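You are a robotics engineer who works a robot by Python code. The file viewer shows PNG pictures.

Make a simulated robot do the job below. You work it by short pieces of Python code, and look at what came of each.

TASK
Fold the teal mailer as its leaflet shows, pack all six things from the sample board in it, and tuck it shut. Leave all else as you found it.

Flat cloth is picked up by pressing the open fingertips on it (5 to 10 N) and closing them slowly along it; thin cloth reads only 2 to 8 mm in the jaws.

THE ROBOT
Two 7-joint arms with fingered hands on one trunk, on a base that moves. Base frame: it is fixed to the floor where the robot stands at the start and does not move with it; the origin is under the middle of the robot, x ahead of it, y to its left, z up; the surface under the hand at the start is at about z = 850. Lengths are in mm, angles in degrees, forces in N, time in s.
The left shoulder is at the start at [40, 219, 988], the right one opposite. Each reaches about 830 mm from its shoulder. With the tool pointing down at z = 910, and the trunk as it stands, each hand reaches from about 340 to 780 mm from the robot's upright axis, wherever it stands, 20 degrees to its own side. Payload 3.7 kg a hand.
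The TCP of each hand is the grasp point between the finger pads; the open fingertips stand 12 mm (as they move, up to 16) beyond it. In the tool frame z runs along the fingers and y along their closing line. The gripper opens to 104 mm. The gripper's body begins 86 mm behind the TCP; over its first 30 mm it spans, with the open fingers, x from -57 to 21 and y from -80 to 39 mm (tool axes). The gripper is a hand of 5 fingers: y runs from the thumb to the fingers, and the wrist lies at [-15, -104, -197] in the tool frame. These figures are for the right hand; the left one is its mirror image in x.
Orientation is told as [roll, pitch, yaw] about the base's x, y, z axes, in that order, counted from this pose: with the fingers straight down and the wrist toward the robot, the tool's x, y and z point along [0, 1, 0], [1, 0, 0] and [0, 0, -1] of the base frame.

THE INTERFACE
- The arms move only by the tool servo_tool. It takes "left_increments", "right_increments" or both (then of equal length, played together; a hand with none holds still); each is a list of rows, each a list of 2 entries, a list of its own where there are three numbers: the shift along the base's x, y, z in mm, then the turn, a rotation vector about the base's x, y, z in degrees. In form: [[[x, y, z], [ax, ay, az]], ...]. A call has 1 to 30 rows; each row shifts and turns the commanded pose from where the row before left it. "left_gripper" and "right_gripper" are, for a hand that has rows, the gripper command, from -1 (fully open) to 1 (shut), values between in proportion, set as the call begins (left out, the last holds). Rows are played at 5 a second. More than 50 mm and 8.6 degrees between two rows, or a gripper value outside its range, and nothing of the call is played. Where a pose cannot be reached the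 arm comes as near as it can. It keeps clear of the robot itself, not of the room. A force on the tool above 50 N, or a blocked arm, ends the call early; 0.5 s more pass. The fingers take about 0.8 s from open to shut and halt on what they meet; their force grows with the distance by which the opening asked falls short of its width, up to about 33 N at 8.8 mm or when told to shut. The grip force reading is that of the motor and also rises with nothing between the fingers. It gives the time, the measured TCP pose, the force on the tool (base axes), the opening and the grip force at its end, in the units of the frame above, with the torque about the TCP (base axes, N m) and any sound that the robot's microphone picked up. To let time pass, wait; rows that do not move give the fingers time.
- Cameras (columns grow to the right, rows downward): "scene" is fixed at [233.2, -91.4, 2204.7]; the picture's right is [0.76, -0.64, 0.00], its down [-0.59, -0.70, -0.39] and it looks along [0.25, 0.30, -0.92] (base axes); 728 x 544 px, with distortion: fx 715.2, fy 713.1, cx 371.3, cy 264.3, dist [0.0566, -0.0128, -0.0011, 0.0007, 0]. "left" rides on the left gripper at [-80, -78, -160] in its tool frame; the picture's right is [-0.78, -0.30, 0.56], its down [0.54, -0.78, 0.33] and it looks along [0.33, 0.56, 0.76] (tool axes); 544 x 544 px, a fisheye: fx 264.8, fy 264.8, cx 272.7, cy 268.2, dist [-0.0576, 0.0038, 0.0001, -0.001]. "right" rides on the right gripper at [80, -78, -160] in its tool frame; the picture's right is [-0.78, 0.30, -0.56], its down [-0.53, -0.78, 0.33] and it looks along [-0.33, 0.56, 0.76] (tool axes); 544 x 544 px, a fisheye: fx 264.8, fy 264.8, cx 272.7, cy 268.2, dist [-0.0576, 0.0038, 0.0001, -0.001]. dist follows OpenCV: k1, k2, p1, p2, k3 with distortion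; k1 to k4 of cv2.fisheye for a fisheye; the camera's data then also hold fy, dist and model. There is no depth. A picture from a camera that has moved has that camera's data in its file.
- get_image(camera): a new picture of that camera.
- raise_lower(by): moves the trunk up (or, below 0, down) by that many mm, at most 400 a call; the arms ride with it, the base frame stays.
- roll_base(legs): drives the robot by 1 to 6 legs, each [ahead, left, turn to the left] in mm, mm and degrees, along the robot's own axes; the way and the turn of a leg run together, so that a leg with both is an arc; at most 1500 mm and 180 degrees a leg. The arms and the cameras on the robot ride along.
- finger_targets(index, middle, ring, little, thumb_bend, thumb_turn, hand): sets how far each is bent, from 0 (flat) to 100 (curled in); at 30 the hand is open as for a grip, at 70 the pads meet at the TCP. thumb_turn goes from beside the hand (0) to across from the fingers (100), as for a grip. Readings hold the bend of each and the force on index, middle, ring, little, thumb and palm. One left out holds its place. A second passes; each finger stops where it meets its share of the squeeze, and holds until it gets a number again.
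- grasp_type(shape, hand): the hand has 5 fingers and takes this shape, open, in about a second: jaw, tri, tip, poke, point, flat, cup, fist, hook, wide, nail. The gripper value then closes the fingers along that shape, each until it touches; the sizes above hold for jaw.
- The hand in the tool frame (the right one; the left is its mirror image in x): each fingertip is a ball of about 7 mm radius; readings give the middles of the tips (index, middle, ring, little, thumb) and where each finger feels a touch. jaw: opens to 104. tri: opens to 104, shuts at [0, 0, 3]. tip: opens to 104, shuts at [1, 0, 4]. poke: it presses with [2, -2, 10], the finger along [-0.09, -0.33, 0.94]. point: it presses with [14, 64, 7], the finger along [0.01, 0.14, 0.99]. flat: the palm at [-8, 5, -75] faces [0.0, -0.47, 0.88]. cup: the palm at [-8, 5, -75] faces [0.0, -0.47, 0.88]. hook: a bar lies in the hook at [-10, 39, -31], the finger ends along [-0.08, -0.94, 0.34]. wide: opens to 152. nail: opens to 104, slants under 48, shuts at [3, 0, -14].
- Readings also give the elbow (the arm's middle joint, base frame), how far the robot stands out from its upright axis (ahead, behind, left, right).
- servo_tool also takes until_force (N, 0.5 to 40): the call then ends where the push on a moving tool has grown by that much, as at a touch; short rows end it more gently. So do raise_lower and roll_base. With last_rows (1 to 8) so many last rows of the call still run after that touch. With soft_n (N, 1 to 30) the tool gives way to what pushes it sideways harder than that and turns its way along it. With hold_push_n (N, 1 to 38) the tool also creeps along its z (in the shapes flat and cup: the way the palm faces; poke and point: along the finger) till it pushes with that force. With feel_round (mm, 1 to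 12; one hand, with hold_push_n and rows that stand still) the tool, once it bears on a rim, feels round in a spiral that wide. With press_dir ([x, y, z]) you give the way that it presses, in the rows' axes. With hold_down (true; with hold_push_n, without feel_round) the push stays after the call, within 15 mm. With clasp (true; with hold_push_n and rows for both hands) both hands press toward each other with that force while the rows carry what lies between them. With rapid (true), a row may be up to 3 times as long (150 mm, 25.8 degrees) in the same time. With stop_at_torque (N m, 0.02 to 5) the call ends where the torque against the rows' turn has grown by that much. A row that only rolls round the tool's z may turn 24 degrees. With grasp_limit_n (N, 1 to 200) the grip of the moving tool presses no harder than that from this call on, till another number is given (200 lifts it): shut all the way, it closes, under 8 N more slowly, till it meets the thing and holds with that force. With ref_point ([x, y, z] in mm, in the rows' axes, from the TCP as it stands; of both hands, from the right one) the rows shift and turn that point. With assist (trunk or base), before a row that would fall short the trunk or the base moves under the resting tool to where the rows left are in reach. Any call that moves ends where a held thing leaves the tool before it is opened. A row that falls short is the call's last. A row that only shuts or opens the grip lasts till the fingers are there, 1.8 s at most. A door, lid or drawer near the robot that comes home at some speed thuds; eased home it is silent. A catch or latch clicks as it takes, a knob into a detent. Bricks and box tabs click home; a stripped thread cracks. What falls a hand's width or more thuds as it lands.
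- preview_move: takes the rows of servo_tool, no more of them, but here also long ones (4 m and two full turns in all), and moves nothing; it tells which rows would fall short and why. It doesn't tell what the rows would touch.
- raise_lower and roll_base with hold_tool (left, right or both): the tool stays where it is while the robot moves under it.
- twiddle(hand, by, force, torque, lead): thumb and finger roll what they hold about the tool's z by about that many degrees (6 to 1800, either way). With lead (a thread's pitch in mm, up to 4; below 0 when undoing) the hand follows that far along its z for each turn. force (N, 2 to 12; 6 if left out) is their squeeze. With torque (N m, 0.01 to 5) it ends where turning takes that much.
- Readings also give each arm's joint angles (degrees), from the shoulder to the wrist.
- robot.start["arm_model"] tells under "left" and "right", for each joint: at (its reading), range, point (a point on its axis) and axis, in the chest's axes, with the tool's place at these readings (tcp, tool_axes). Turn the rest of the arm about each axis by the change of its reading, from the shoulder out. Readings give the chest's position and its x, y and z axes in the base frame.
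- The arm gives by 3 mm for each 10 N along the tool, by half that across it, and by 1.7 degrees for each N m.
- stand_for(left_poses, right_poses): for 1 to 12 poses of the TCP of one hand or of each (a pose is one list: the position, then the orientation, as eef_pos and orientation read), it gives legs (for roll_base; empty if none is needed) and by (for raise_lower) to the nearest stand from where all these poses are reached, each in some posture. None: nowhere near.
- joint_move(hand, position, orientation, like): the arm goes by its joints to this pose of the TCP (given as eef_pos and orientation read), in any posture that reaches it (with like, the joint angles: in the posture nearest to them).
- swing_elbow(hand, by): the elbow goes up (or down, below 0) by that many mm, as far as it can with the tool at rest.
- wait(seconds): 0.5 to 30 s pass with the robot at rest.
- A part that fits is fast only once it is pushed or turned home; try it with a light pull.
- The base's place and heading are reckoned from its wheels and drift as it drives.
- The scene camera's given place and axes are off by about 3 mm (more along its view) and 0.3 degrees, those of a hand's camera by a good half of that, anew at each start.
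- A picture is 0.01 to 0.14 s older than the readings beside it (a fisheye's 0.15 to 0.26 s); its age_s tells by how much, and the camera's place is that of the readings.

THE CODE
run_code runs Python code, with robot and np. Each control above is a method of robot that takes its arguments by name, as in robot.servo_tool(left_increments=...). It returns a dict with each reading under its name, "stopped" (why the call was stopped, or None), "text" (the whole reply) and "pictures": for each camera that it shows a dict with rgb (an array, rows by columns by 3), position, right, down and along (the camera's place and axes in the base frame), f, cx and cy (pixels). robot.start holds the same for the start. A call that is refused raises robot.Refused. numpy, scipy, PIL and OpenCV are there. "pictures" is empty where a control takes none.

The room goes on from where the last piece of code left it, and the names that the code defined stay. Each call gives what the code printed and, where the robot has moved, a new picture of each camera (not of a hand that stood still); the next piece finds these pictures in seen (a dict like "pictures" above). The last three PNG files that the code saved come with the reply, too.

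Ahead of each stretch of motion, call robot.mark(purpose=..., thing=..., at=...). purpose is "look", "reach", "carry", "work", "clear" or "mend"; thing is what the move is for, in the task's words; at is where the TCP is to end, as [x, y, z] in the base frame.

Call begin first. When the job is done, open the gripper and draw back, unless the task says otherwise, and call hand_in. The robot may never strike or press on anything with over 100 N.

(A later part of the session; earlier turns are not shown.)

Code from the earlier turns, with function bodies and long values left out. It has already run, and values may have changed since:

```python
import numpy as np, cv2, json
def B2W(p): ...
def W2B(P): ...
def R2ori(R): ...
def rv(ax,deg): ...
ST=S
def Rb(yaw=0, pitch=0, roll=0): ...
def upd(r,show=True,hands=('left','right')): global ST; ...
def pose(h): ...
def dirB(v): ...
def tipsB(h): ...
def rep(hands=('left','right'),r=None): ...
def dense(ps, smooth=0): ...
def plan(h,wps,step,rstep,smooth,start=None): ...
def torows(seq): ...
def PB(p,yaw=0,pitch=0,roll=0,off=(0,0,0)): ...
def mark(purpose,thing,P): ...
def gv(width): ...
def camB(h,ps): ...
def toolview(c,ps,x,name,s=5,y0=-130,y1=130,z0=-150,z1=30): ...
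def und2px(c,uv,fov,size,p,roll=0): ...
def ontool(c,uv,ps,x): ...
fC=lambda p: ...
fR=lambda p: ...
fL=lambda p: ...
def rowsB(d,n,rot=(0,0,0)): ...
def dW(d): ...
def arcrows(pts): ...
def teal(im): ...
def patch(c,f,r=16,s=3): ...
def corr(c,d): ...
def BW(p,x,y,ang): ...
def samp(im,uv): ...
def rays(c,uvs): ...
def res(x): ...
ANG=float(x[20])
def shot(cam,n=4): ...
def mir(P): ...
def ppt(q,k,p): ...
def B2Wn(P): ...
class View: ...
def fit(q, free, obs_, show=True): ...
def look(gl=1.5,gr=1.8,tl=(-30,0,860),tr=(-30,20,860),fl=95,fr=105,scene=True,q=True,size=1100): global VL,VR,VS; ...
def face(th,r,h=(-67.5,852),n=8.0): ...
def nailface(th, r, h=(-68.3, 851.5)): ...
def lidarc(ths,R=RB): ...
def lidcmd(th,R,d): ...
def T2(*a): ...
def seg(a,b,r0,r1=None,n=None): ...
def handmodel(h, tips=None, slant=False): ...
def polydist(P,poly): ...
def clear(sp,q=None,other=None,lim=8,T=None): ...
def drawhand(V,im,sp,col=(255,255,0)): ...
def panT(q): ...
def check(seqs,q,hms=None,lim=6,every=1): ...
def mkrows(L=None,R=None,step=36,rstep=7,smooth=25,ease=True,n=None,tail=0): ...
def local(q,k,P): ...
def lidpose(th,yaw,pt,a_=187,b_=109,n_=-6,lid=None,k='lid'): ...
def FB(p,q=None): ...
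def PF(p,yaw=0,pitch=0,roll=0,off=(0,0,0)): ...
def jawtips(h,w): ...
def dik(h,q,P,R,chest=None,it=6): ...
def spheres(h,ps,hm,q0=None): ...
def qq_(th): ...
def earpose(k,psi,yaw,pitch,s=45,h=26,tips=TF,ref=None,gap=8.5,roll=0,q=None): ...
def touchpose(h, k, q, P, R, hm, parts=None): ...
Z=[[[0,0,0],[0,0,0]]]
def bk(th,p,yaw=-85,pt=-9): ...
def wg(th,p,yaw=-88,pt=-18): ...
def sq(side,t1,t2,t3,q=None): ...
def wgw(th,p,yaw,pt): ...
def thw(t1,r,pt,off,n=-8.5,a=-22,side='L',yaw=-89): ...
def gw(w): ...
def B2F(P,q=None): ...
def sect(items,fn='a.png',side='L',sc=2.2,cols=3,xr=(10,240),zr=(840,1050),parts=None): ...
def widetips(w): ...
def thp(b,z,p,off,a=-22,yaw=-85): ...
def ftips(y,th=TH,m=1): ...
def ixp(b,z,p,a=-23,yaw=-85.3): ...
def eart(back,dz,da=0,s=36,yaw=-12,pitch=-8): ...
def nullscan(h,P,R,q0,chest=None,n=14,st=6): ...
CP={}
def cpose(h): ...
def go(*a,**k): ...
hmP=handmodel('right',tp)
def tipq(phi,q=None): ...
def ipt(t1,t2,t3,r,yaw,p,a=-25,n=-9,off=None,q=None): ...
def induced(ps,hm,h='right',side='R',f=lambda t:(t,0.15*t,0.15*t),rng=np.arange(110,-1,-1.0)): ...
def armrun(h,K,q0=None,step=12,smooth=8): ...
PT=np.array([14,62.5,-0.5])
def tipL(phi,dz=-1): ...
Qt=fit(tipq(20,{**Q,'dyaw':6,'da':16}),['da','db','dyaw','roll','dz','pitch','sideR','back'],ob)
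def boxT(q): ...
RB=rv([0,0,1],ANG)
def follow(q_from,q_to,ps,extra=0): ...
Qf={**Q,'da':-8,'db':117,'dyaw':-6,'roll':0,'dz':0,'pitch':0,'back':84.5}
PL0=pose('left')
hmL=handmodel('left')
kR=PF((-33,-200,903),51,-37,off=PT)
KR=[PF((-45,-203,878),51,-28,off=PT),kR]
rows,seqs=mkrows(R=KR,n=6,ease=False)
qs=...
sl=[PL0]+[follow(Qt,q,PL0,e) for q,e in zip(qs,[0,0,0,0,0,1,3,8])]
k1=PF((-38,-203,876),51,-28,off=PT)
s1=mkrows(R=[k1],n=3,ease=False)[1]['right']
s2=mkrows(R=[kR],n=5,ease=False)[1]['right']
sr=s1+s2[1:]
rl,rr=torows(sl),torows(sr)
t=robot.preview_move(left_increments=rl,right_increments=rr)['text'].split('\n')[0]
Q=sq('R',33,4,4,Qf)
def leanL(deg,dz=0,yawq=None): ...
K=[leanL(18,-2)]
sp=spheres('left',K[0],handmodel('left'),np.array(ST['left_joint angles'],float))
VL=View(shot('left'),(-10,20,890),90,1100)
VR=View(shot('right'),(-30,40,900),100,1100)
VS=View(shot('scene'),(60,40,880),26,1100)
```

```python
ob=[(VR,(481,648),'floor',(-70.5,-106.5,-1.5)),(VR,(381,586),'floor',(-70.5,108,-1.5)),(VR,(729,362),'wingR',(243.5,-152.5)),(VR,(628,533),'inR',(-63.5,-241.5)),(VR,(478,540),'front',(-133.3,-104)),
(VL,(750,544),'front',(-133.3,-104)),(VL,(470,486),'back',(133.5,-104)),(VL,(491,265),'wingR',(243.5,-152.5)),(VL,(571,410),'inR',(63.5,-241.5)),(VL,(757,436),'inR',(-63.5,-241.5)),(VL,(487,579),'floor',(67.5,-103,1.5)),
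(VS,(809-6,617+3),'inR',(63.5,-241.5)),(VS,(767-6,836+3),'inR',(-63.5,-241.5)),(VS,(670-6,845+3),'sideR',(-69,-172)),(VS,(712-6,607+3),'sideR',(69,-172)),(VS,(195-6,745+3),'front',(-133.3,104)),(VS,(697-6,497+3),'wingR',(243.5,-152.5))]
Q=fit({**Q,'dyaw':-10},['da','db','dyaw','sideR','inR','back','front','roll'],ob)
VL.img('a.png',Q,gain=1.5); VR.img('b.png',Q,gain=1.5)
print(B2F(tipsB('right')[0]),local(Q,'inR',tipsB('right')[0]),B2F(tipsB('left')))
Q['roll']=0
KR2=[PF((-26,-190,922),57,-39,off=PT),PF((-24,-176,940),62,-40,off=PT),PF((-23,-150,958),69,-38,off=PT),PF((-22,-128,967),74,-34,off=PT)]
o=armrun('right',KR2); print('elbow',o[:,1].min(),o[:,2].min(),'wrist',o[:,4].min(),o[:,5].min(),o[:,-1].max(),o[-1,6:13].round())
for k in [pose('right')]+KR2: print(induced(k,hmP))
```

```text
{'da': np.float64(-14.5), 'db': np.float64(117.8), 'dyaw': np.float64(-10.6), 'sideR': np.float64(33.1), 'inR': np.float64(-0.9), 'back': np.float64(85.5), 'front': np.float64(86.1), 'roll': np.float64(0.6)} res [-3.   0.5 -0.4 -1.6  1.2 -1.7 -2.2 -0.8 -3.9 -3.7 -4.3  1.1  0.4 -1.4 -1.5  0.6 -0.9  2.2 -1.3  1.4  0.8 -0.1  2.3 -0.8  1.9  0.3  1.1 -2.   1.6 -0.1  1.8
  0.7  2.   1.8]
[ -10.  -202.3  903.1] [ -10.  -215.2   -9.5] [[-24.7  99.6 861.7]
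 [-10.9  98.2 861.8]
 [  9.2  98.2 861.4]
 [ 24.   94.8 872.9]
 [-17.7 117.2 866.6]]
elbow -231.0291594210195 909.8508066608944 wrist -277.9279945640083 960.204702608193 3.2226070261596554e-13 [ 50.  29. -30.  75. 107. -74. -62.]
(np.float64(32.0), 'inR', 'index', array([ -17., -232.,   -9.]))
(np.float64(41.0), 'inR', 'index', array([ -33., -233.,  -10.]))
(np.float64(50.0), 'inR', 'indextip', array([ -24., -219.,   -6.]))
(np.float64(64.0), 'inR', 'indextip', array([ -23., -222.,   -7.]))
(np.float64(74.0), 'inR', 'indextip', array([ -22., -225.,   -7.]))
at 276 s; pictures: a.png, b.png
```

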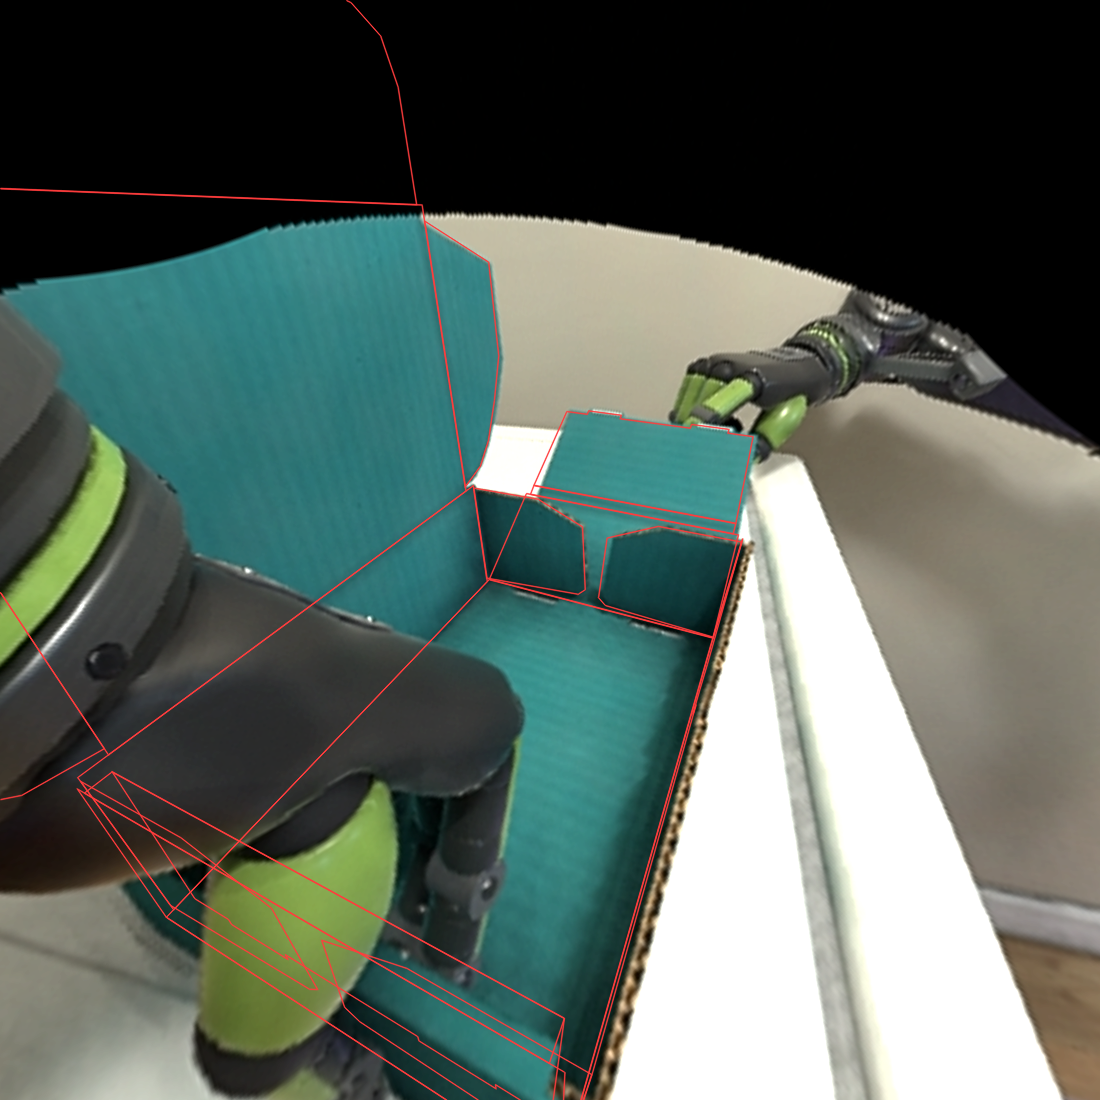

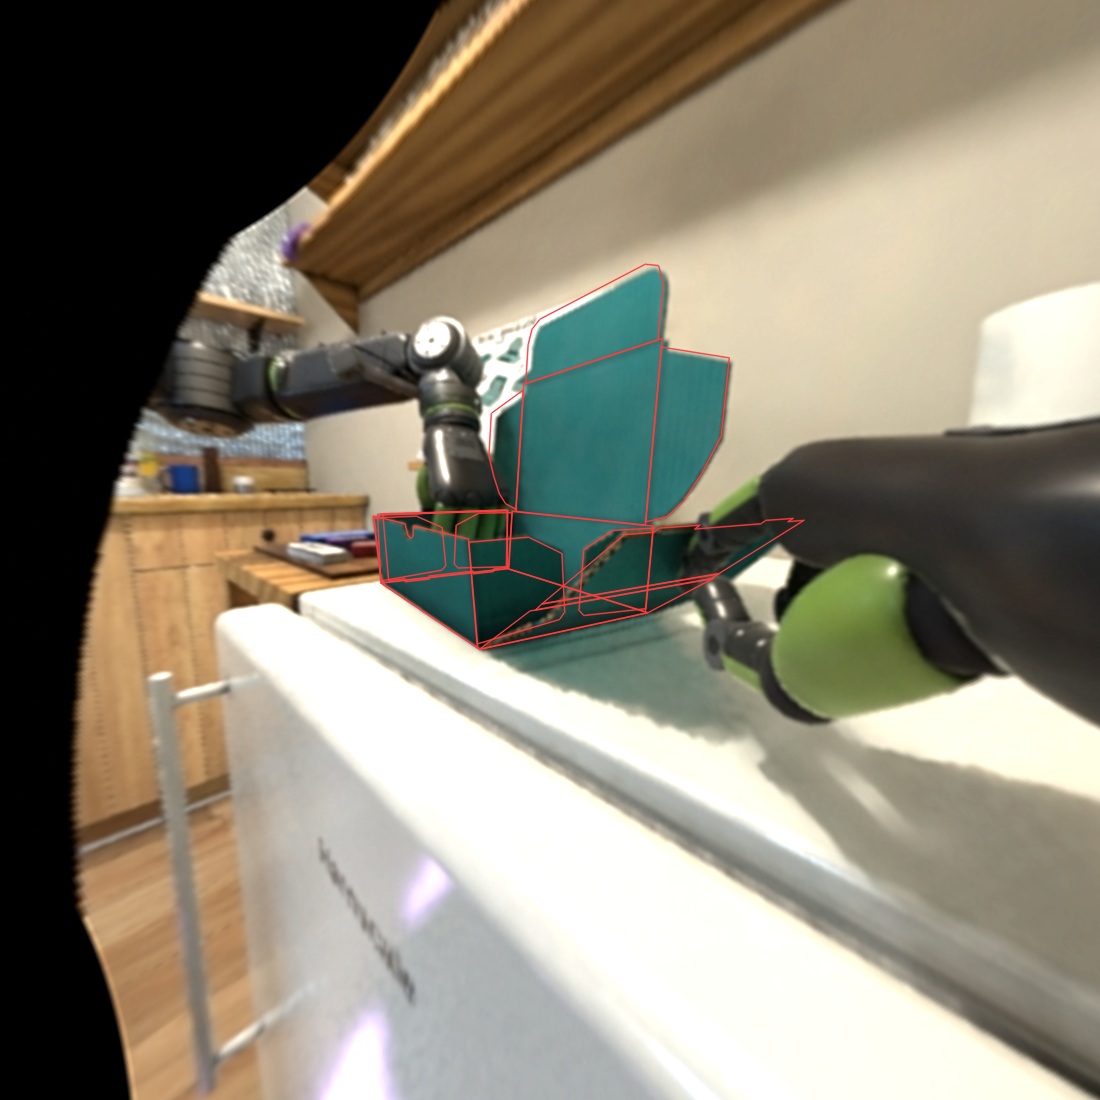

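```python
rows,seqs=mkrows(R=KR2,step=14,smooth=8); n=len(rows['right_increments'])
t=robot.preview_move(**rows)['text'].split('\n')[0]; assert 'every row' in t
mark('work','teal mailer: right side wall',KR2[-1])
upd(robot.servo_tool(left_increments=Z*n,**rows,grasp_limit_n=20))
Q=sq('R',76,8,8)
VL=View(shot('left'),(-20,20,910),80,1100); VR=View(shot('right'),(-30,30,920),90,1100); VS=View(shot('scene'),(30,70,880),24,1100)
VL.img('a.png',Q,gain=1.5); VR.img('b.png',Q,gain=1.5); VS.img('c.png',Q,gain=1.4)
```

```text
t 278.4 stopped: None
   | left_touch: [[-5.3, -2.8, 4.9], [11.7, -3.1, 6.0], [28.1, -4.5, 2.0], -, [1.3, -14.1, 0.8]]
   | right_touch: [[19.1, 69.4, 5.2], -, -, -, -]
   | left joints allow a turn about the tool's z of: [70.0, -220.0]
   | right joints allow a turn about the tool's z of: [220.0, -110.0]
  left tcpB [-16.  219.2 863.7] rpyB [  -6.    14.4 -103.8] F [0.3 0.9 2.7] w 1.5 ff [19.1, 13.0, 2.2, 0.0, 26.1, 0.1] elbowB [-142.2  499.3 1054.6]
  right tcpB [-72.1 -57.3 934. ] rpyB [ -0.1 -34.1  63.5] F [ 0.3 -1.   0.5] w 0.1 ff [0.8, 0.1, 0.1, 0.0, 0.0, 0.0] elbowB [-425.6 -219.5  951.2]
at 279 s; pictures: scene, right, a.png, b.png, c.png
```

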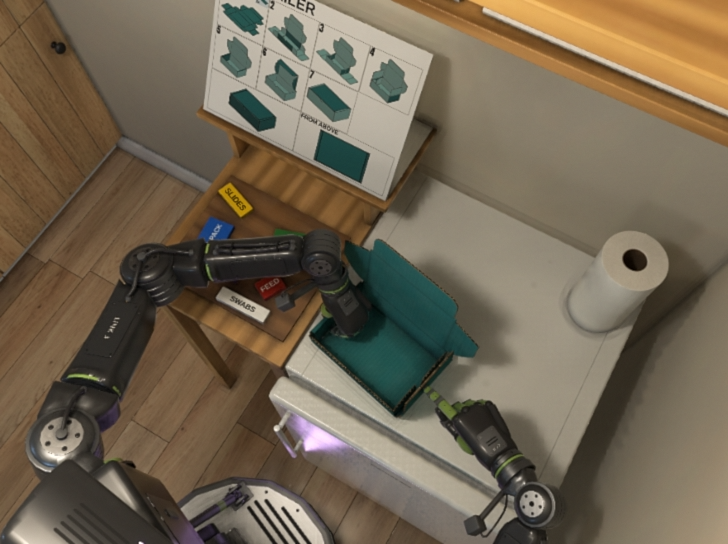

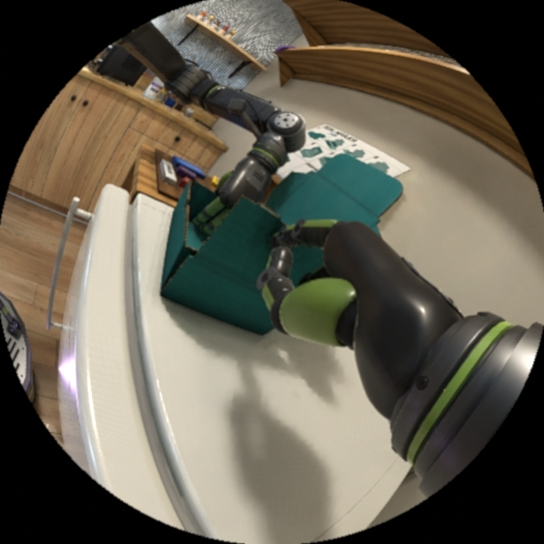

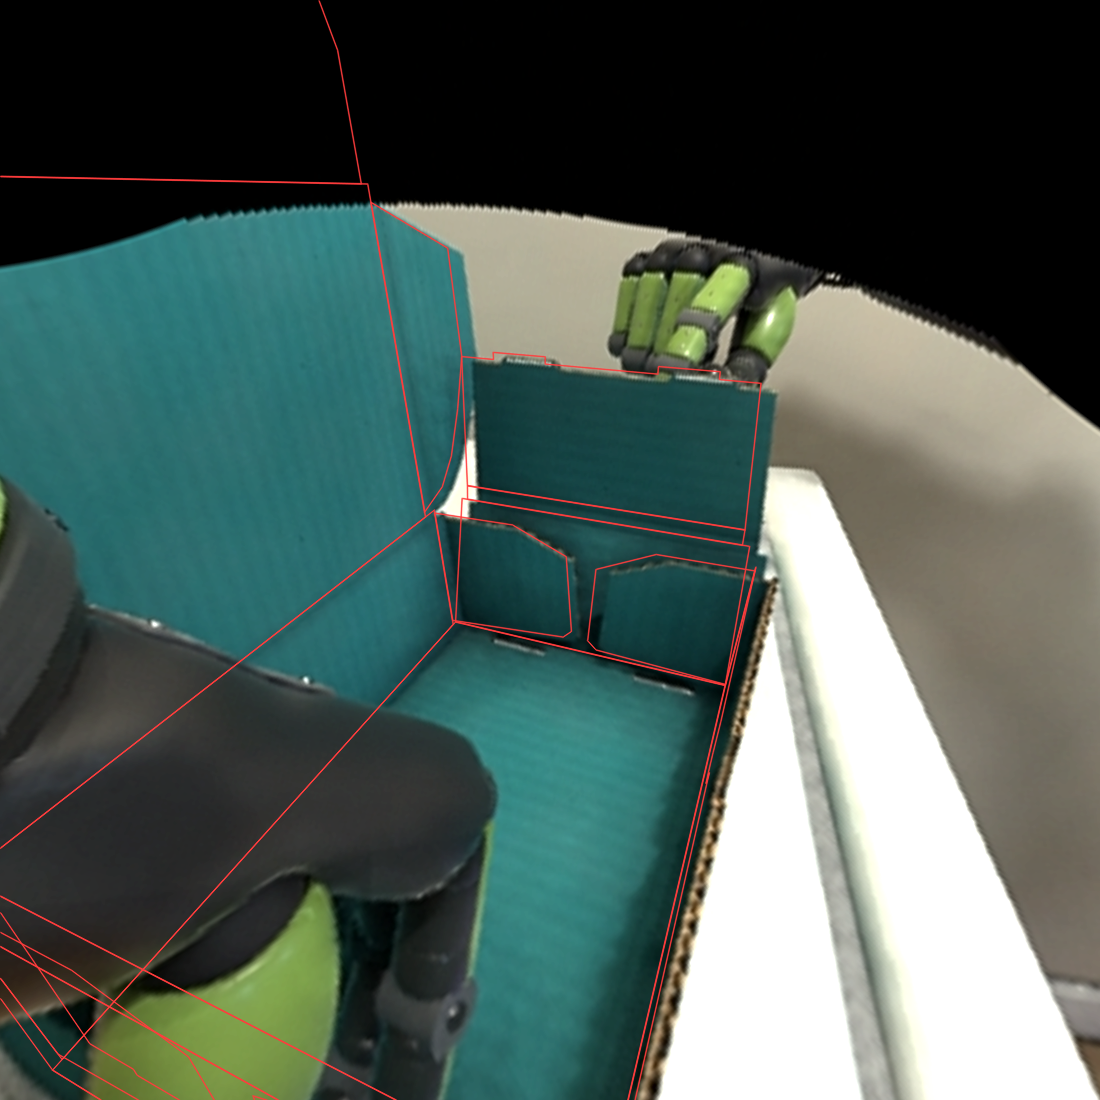

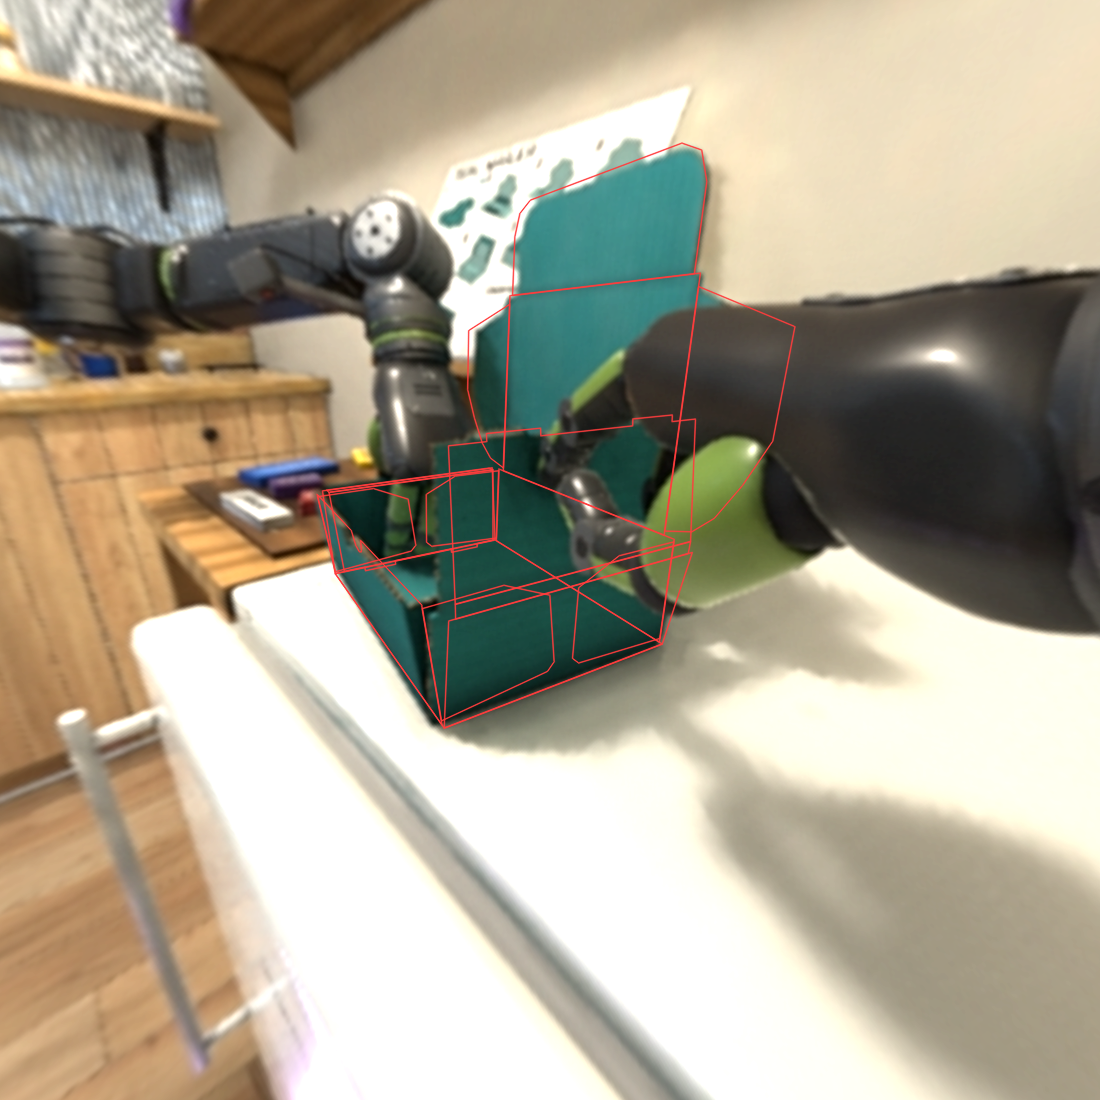

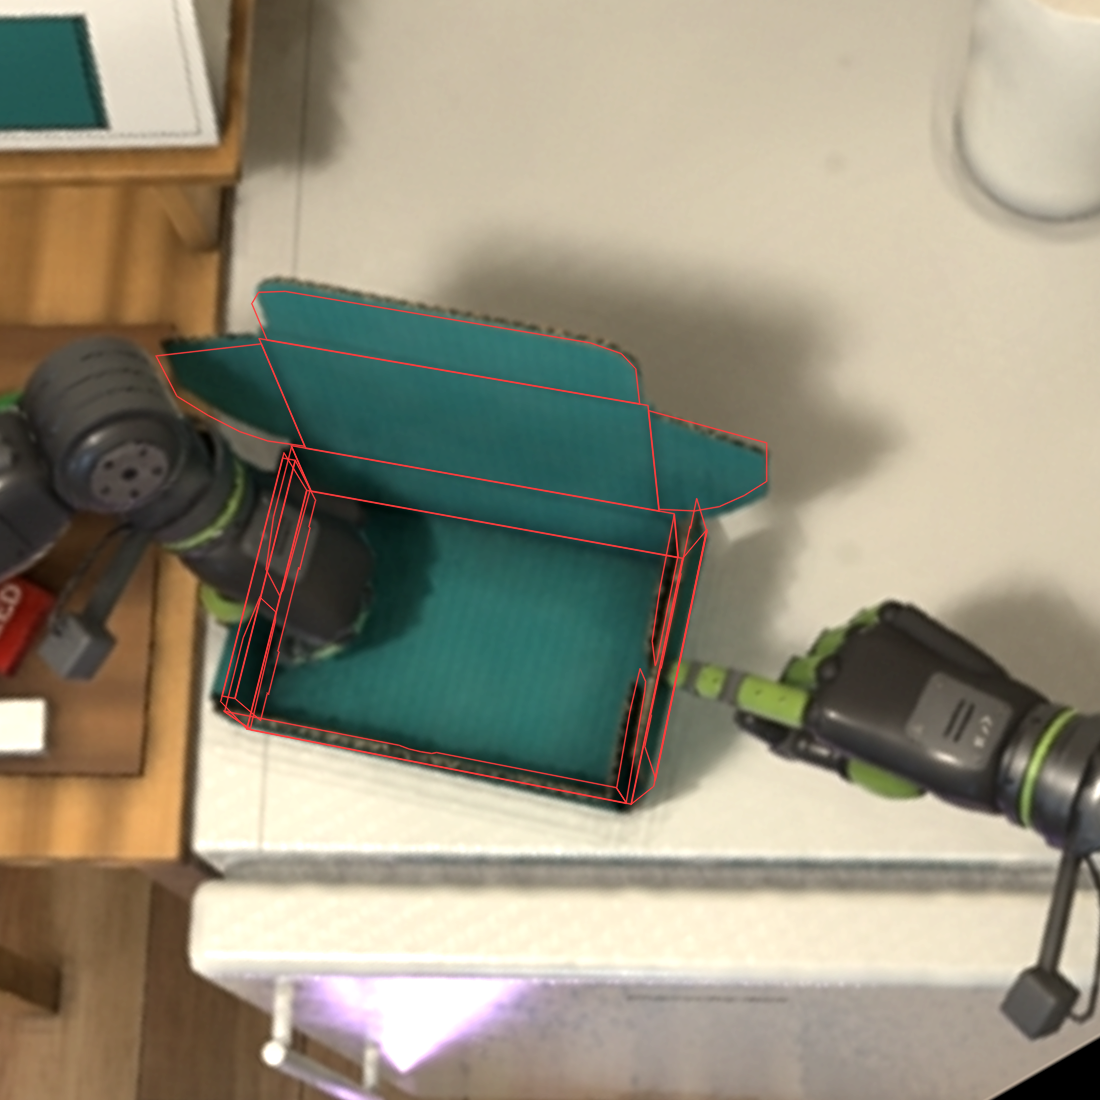

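```python
upd(robot.grasp_type(shape='jaw',hand='right'))
print(ST['right_fingertips'])
VL=View(shot('left'),(-20,20,910),70,1100); VR=View(shot('right'),(-30,30,920),80,1100); VS=View(shot('scene'),(30,70,880),24,1100)
Q.update(dyaw=-12,da=-17,sideR=80,ridgeR=3,inR=3)
VL.img('a.png',Q,gain=1.8); VR.img('b.png',Q,gain=1.8); VS.img('c.png',Q,gain=1.4)
```

```text
t 279.4 stopped: None
   | left_touch: [[-5.6, -3.4, 5.2], [11.6, -2.5, 5.3], [28.3, -2.7, 3.6], -, [1.0, -14.1, 1.0]]
   | right_touch: [[10.8, 63.7, 8.5], -, -, -, -]
  left tcpB [-16.1 219.3 863.7] rpyB [  -6.    14.4 -103.8] F [1.2 1.2 2.7] w 2.2 ff [20.9, 10.9, 4.7, 0.0, 26.2, 0.0] elbowB [-142.2  499.3 1054.6]
  right tcpB [-72.3 -57.5 933.7] rpyB [ -0.1 -34.2  63.5] F [-0.6 -2.   0.8] w 95.2 ff [0.6, 0.0, 0.0, 0.0, 0.0, 0.0] elbowB [-425.6 -219.5  951.2]
[[7.4, 57.0, 2.9], [-11.9, 55.1, 4.7], [-27.4, 50.4, 2.3], [-42.1, 47.0, -15.7], [1.1, -56.3, 1.9]]
at 281 s; pictures: scene, a.png, b.png, c.png
```

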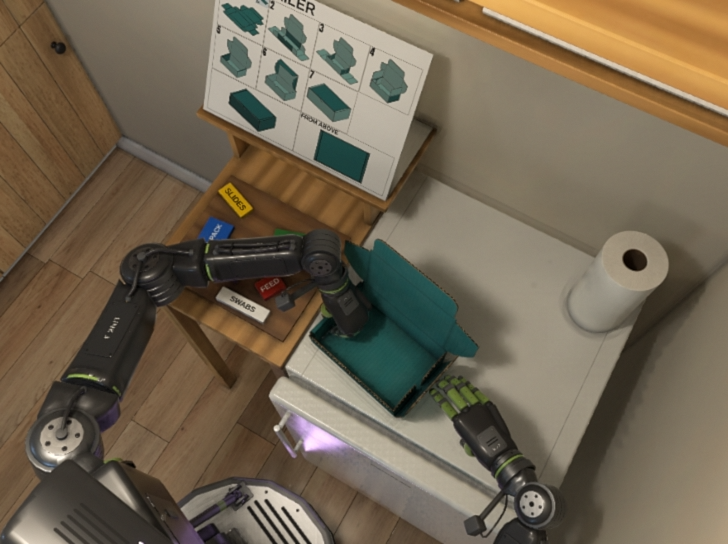

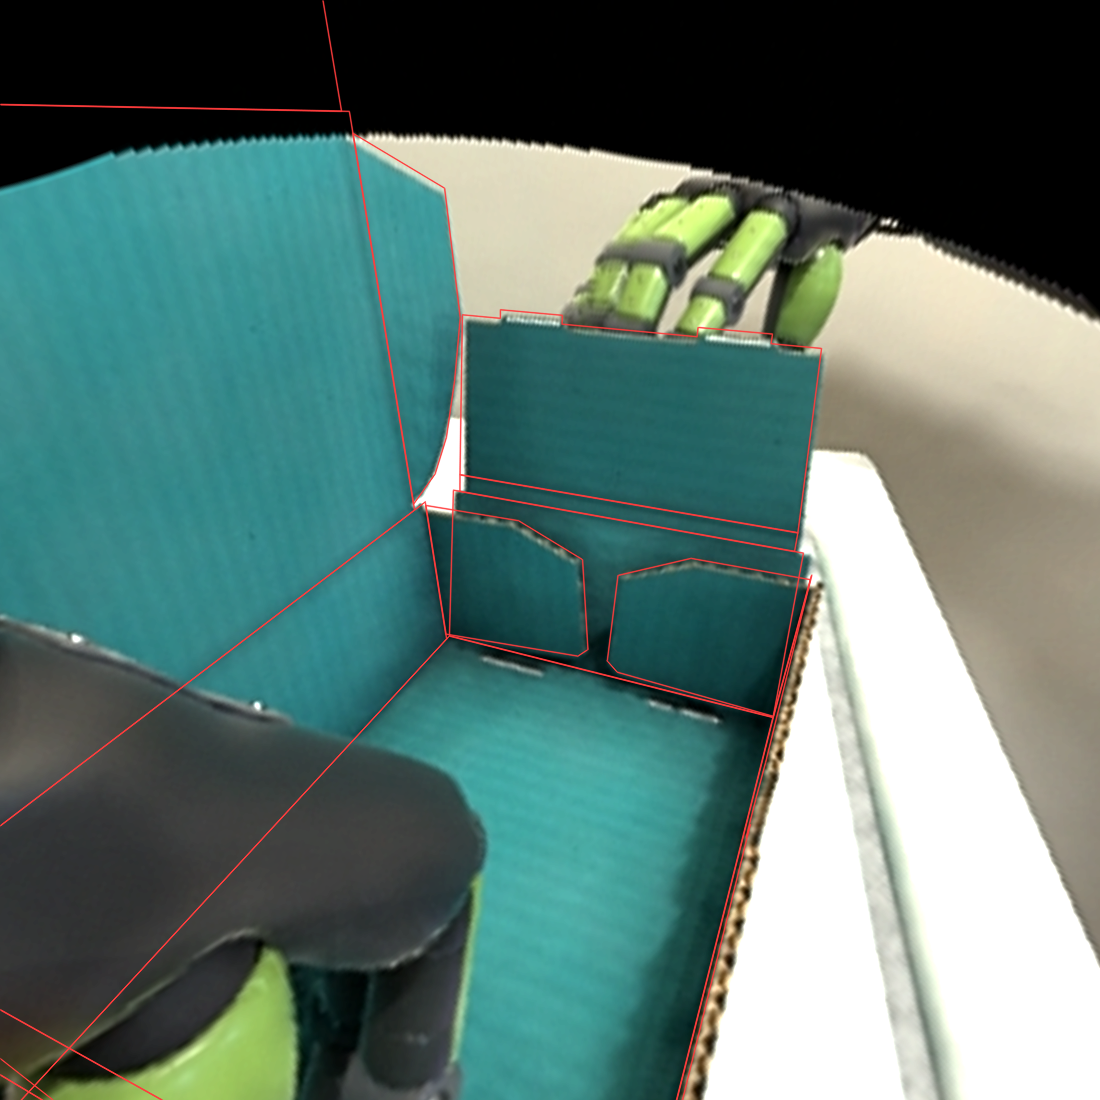

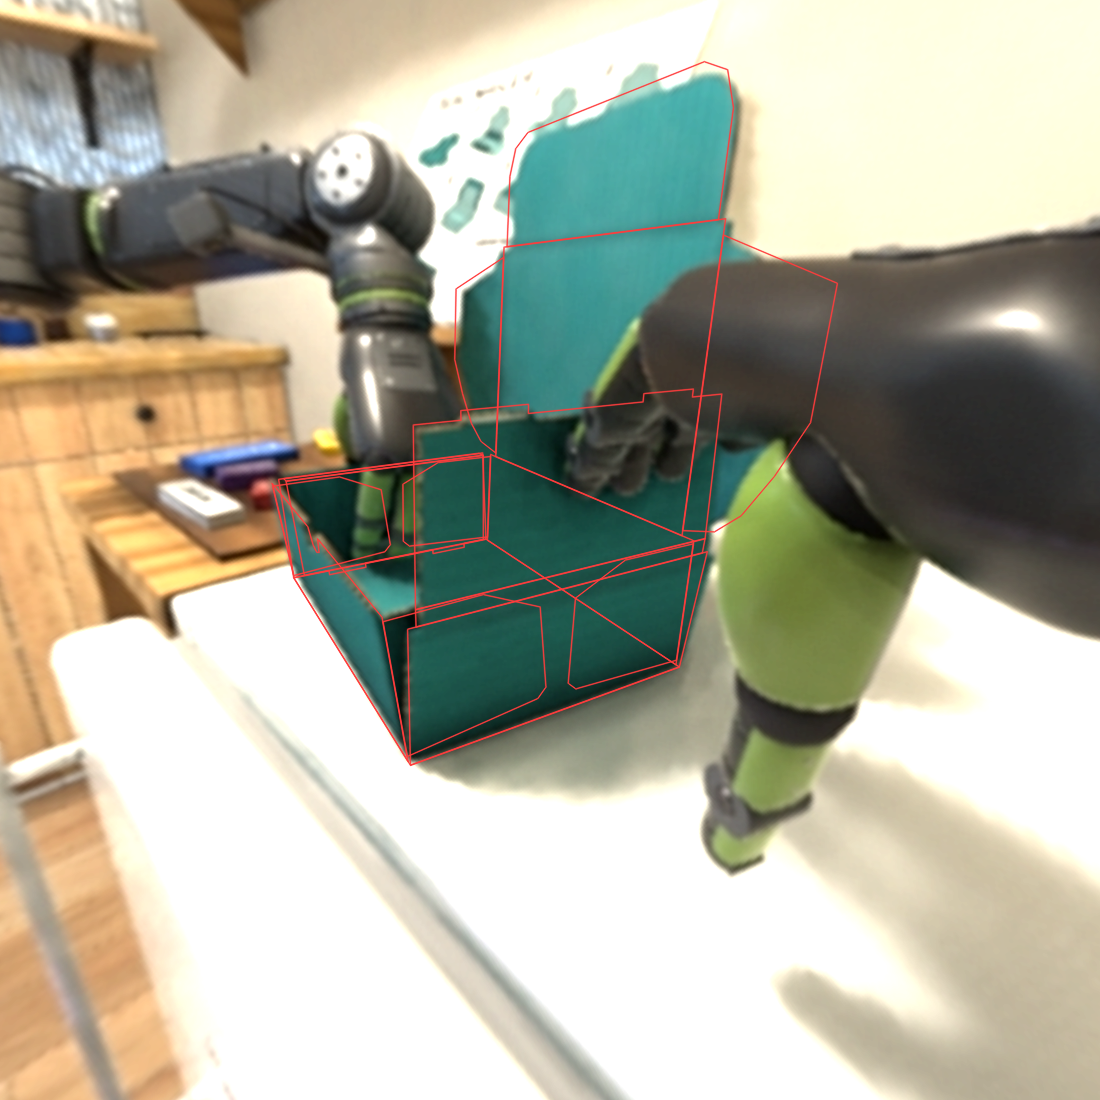

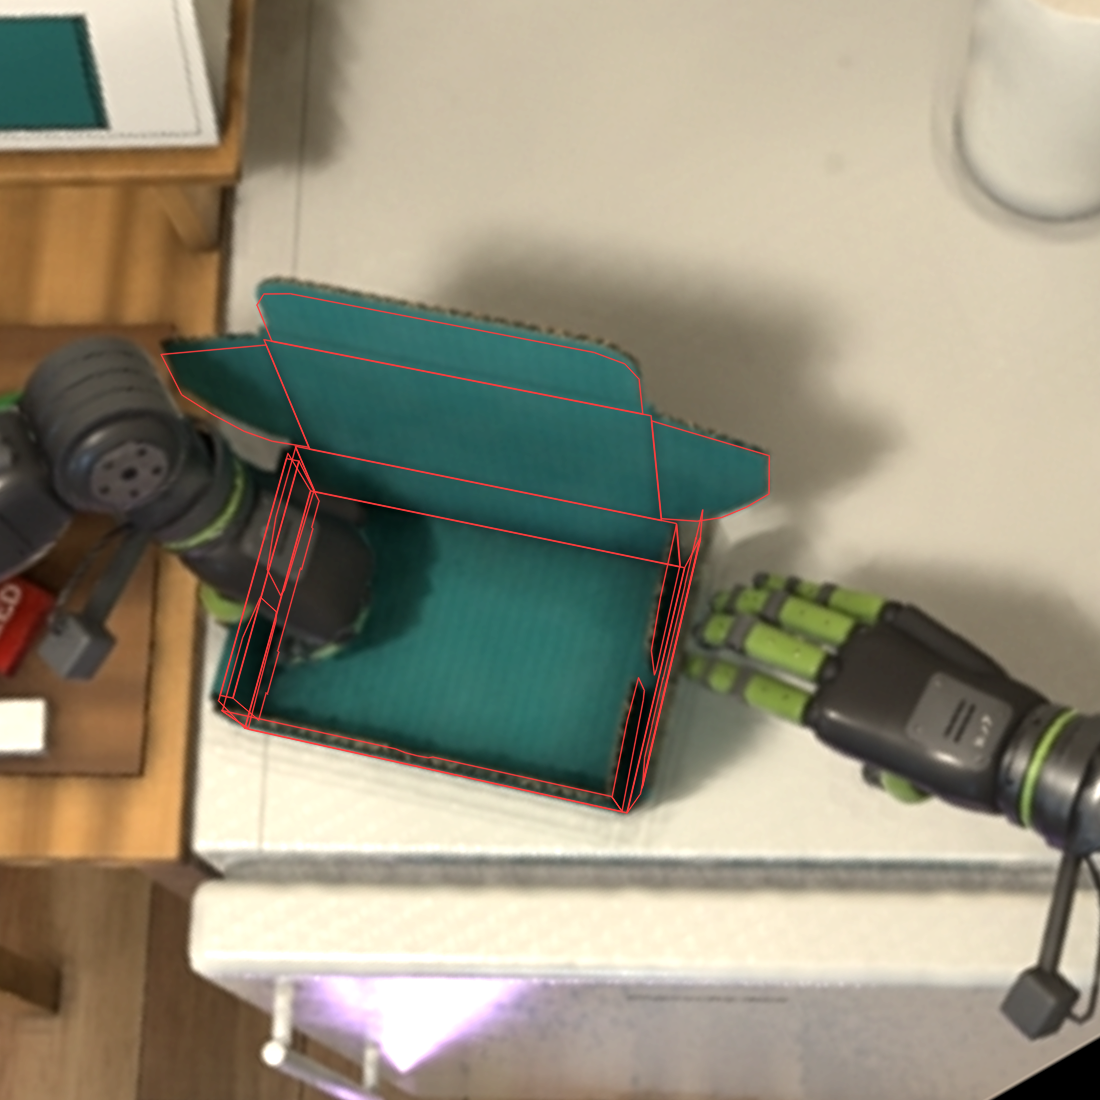

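```python
upd(robot.finger_targets(hand='right',index=38,middle=38,ring=38,little=36,thumb_bend=70,thumb_turn=100),hands=['right'])
print(ST['right_fingertips'],ST['right_bend'],B2F(tipsB('right')))
hmA=handmodel('right'); tp=np.array(ST['right_fingertips']); FA=tp[:2].mean(0); TA=tp[4]
def thr(b,z,p,a=-24,yaw=86): return PF((a,-b,z),yaw,p,off=TA)
st=[(88,6,6),(91,18,14),(90,32,24)]
K=[ipt(88,6,6,42,78,-36,a=-16,off=FA),ipt(91,18,14,42,82,-42,a=-16,off=FA),thr(116,906,-50),thr(116,905,-32),thr(116,903,-15),thr(116,900,0),thr(117,895,8)]
qs=[sq('R',*s) for s in st+[(90,44,36),(90,54,50),(90,64,60),(90,70,68)]]
sect([('right',k,hmA,q,'') for k,q in zip([pose('right')]+K,[sq('R',77,3,3)]+qs)],side='R',cols=4,sc=1.7)
o=armrun('right',K); print('elbow',o[:,1].min(),o[:,2].min(),'wrist',o[:,4].min(),o[:,5].min(),o[:,-1].max(),o[:,9].min(),o[-1,6:13].round())
s=go(R=K,preview=True,step=12,smooth=6); check(s,{**Q,'sideR':0,'ridgeR':0,'inR':0},hms={'right':hmA},lim=3)
```

```text
t 283.2 stopped: None
   | left_mean force: [0.38, 0.83, 2.99]
   | left_touch: [[-5.3, -2.0, 4.9], [13.4, -1.5, 7.3], [27.5, -2.9, 3.2], -, [1.3, -14.2, 0.4]]
   | right_mean force: [0.1, -0.41, 0.01]
   | right_touch: [-, [-8.5, 65.2, -7.1], -, -, -]
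  right tcpB [-72.1 -57.4 933.9] rpyB [ -0.1 -34.2  63.5] F [-0.3 -0.8  0.5] w 40.7 ff [0.0, 0.6, 0.0, 0.1, 0.0, 0.1] elbowB [-425.6 -219.5  951.2]
[[6.0, 45.1, 6.2], [-11.3, 49.4, 3.6], [-26.9, 49.3, -0.3], [-41.6, 48.1, -13.8], [0.4, -9.8, 3.2]] [40.0, 38.0, 38.0, 40.0, 71.0, 100.0] [[ -13.1 -141.8  954.1]
 [   4.2 -144.1  958.7]
 [  18.7 -150.3  961.9]
 [  30.7 -162.3  972.4]
 [ -19.5 -188.8  925.7]]
elbow -219.4521303809162 926.9194902922377 wrist -240.36510867872568 979.4489304901817 5.086215585428499e-13 66.05732233995764 [ 70.  14. -57.  70.  82. -88. -45.]
16 rows; every row is in reach
at 283 s; pictures: scene, right, a.png
```

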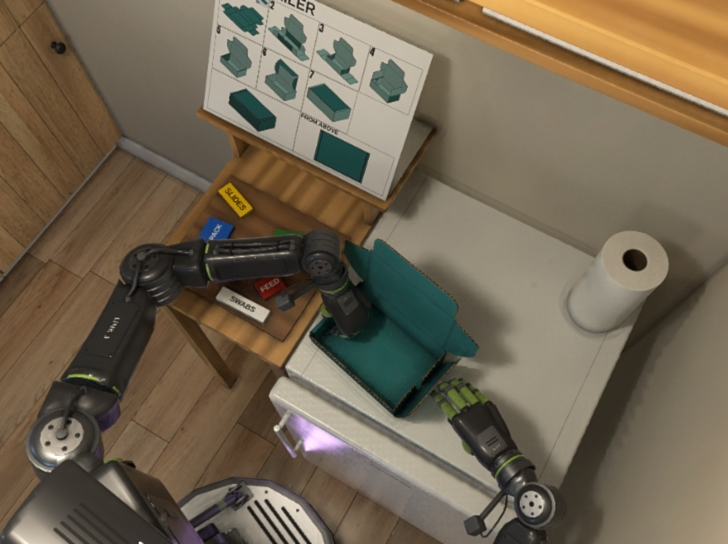

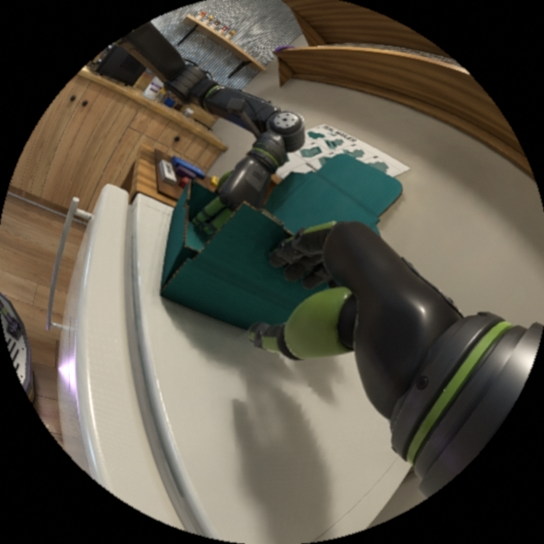

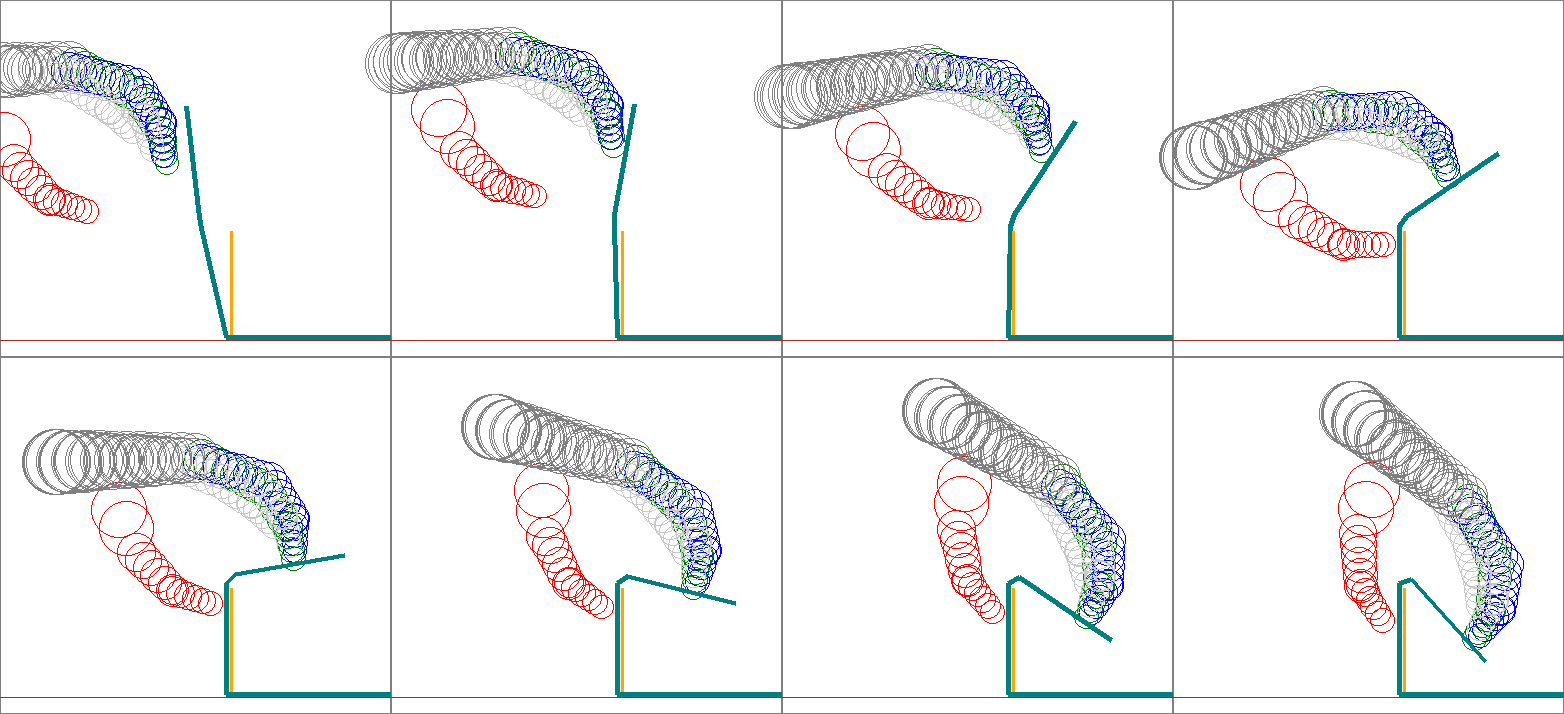

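```python
K=[ipt(88,6,6,42,78,-36,a=-16,off=FA),ipt(91,18,14,42,82,-41,a=-16,off=FA),thr(115.5,907,-43),thr(115.5,905,-30),thr(115.5,903,-14)]
mark('work','teal mailer: right inner wall',K[-1])
go(R=K,step=13,smooth=6); rep(['left'])
print(ST['right_fingertips'],B2F(tipsB('right')))
Q=sq('R',90,54,48)
VL=View(shot('left'),(-20,40,900),70,1100); VR=View(shot('right'),(-30,50,900),80,1100)
VL.img('a.png',Q,gain=1.8); VR.img('b.png',Q,gain=1.8)
```

```text
t 286.1 stopped: None
   | left_touch: [[-5.7, -3.5, 4.4], [13.7, -2.6, 7.3], [29.5, -3.5, 4.9], -, [-0.5, -13.9, 0.9]]
   | right_touch: [[6.5, 46.7, 9.0], [-13.3, 52.1, 10.8], -, -, [0.0, -0.3, 3.5]]
   | right joints allow a turn about the tool's z of: [230.0, -60.0]
  right tcpB [-61.9  19.5 907.6] rpyB [  0.1 -13.9  73.5] F [-0.3 -0.4  2.5] w 42.3 ff [1.2, 0.8, 0.0, 0.1, 0.4, 0.0] elbowB [-363.3 -186.7  982.6]
t 286.1 stopped: None
   | left_touch: [[-5.7, -3.5, 4.4], [13.7, -2.6, 7.3], [29.5, -3.5, 4.9], -, [-0.5, -13.9, 0.9]]
   | right_touch: [[6.5, 46.7, 9.0], [-13.3, 52.1, 10.8], -, -, [0.0, -0.3, 3.5]]
   | right joints allow a turn about the tool's z of: [230.0, -60.0]
  left tcpB [-16.1 219.3 864.1] rpyB [  -5.7   14.3 -104.1] F [-0.1  1.2  4.4] w 1.3 ff [17.6, 17.4, 7.6, 0.0, 27.0, 0.0] elbowB [-144.5  497.  1052.3]
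[[6.1, 49.1, 3.0], [-10.3, 52.1, 2.9], [-26.9, 49.3, -0.3], [-42.5, 50.3, -15.1], [0.4, -8.2, 2.4]] [[ -25.8  -56.8  916.5]
 [  -9.2  -55.2  917.3]
 [   7.1  -60.   919.7]
 [  22.5  -63.8  934.3]
 [ -24.5 -112.8  903.3]]
at 286 s; pictures: scene, right, a.png, b.png
```

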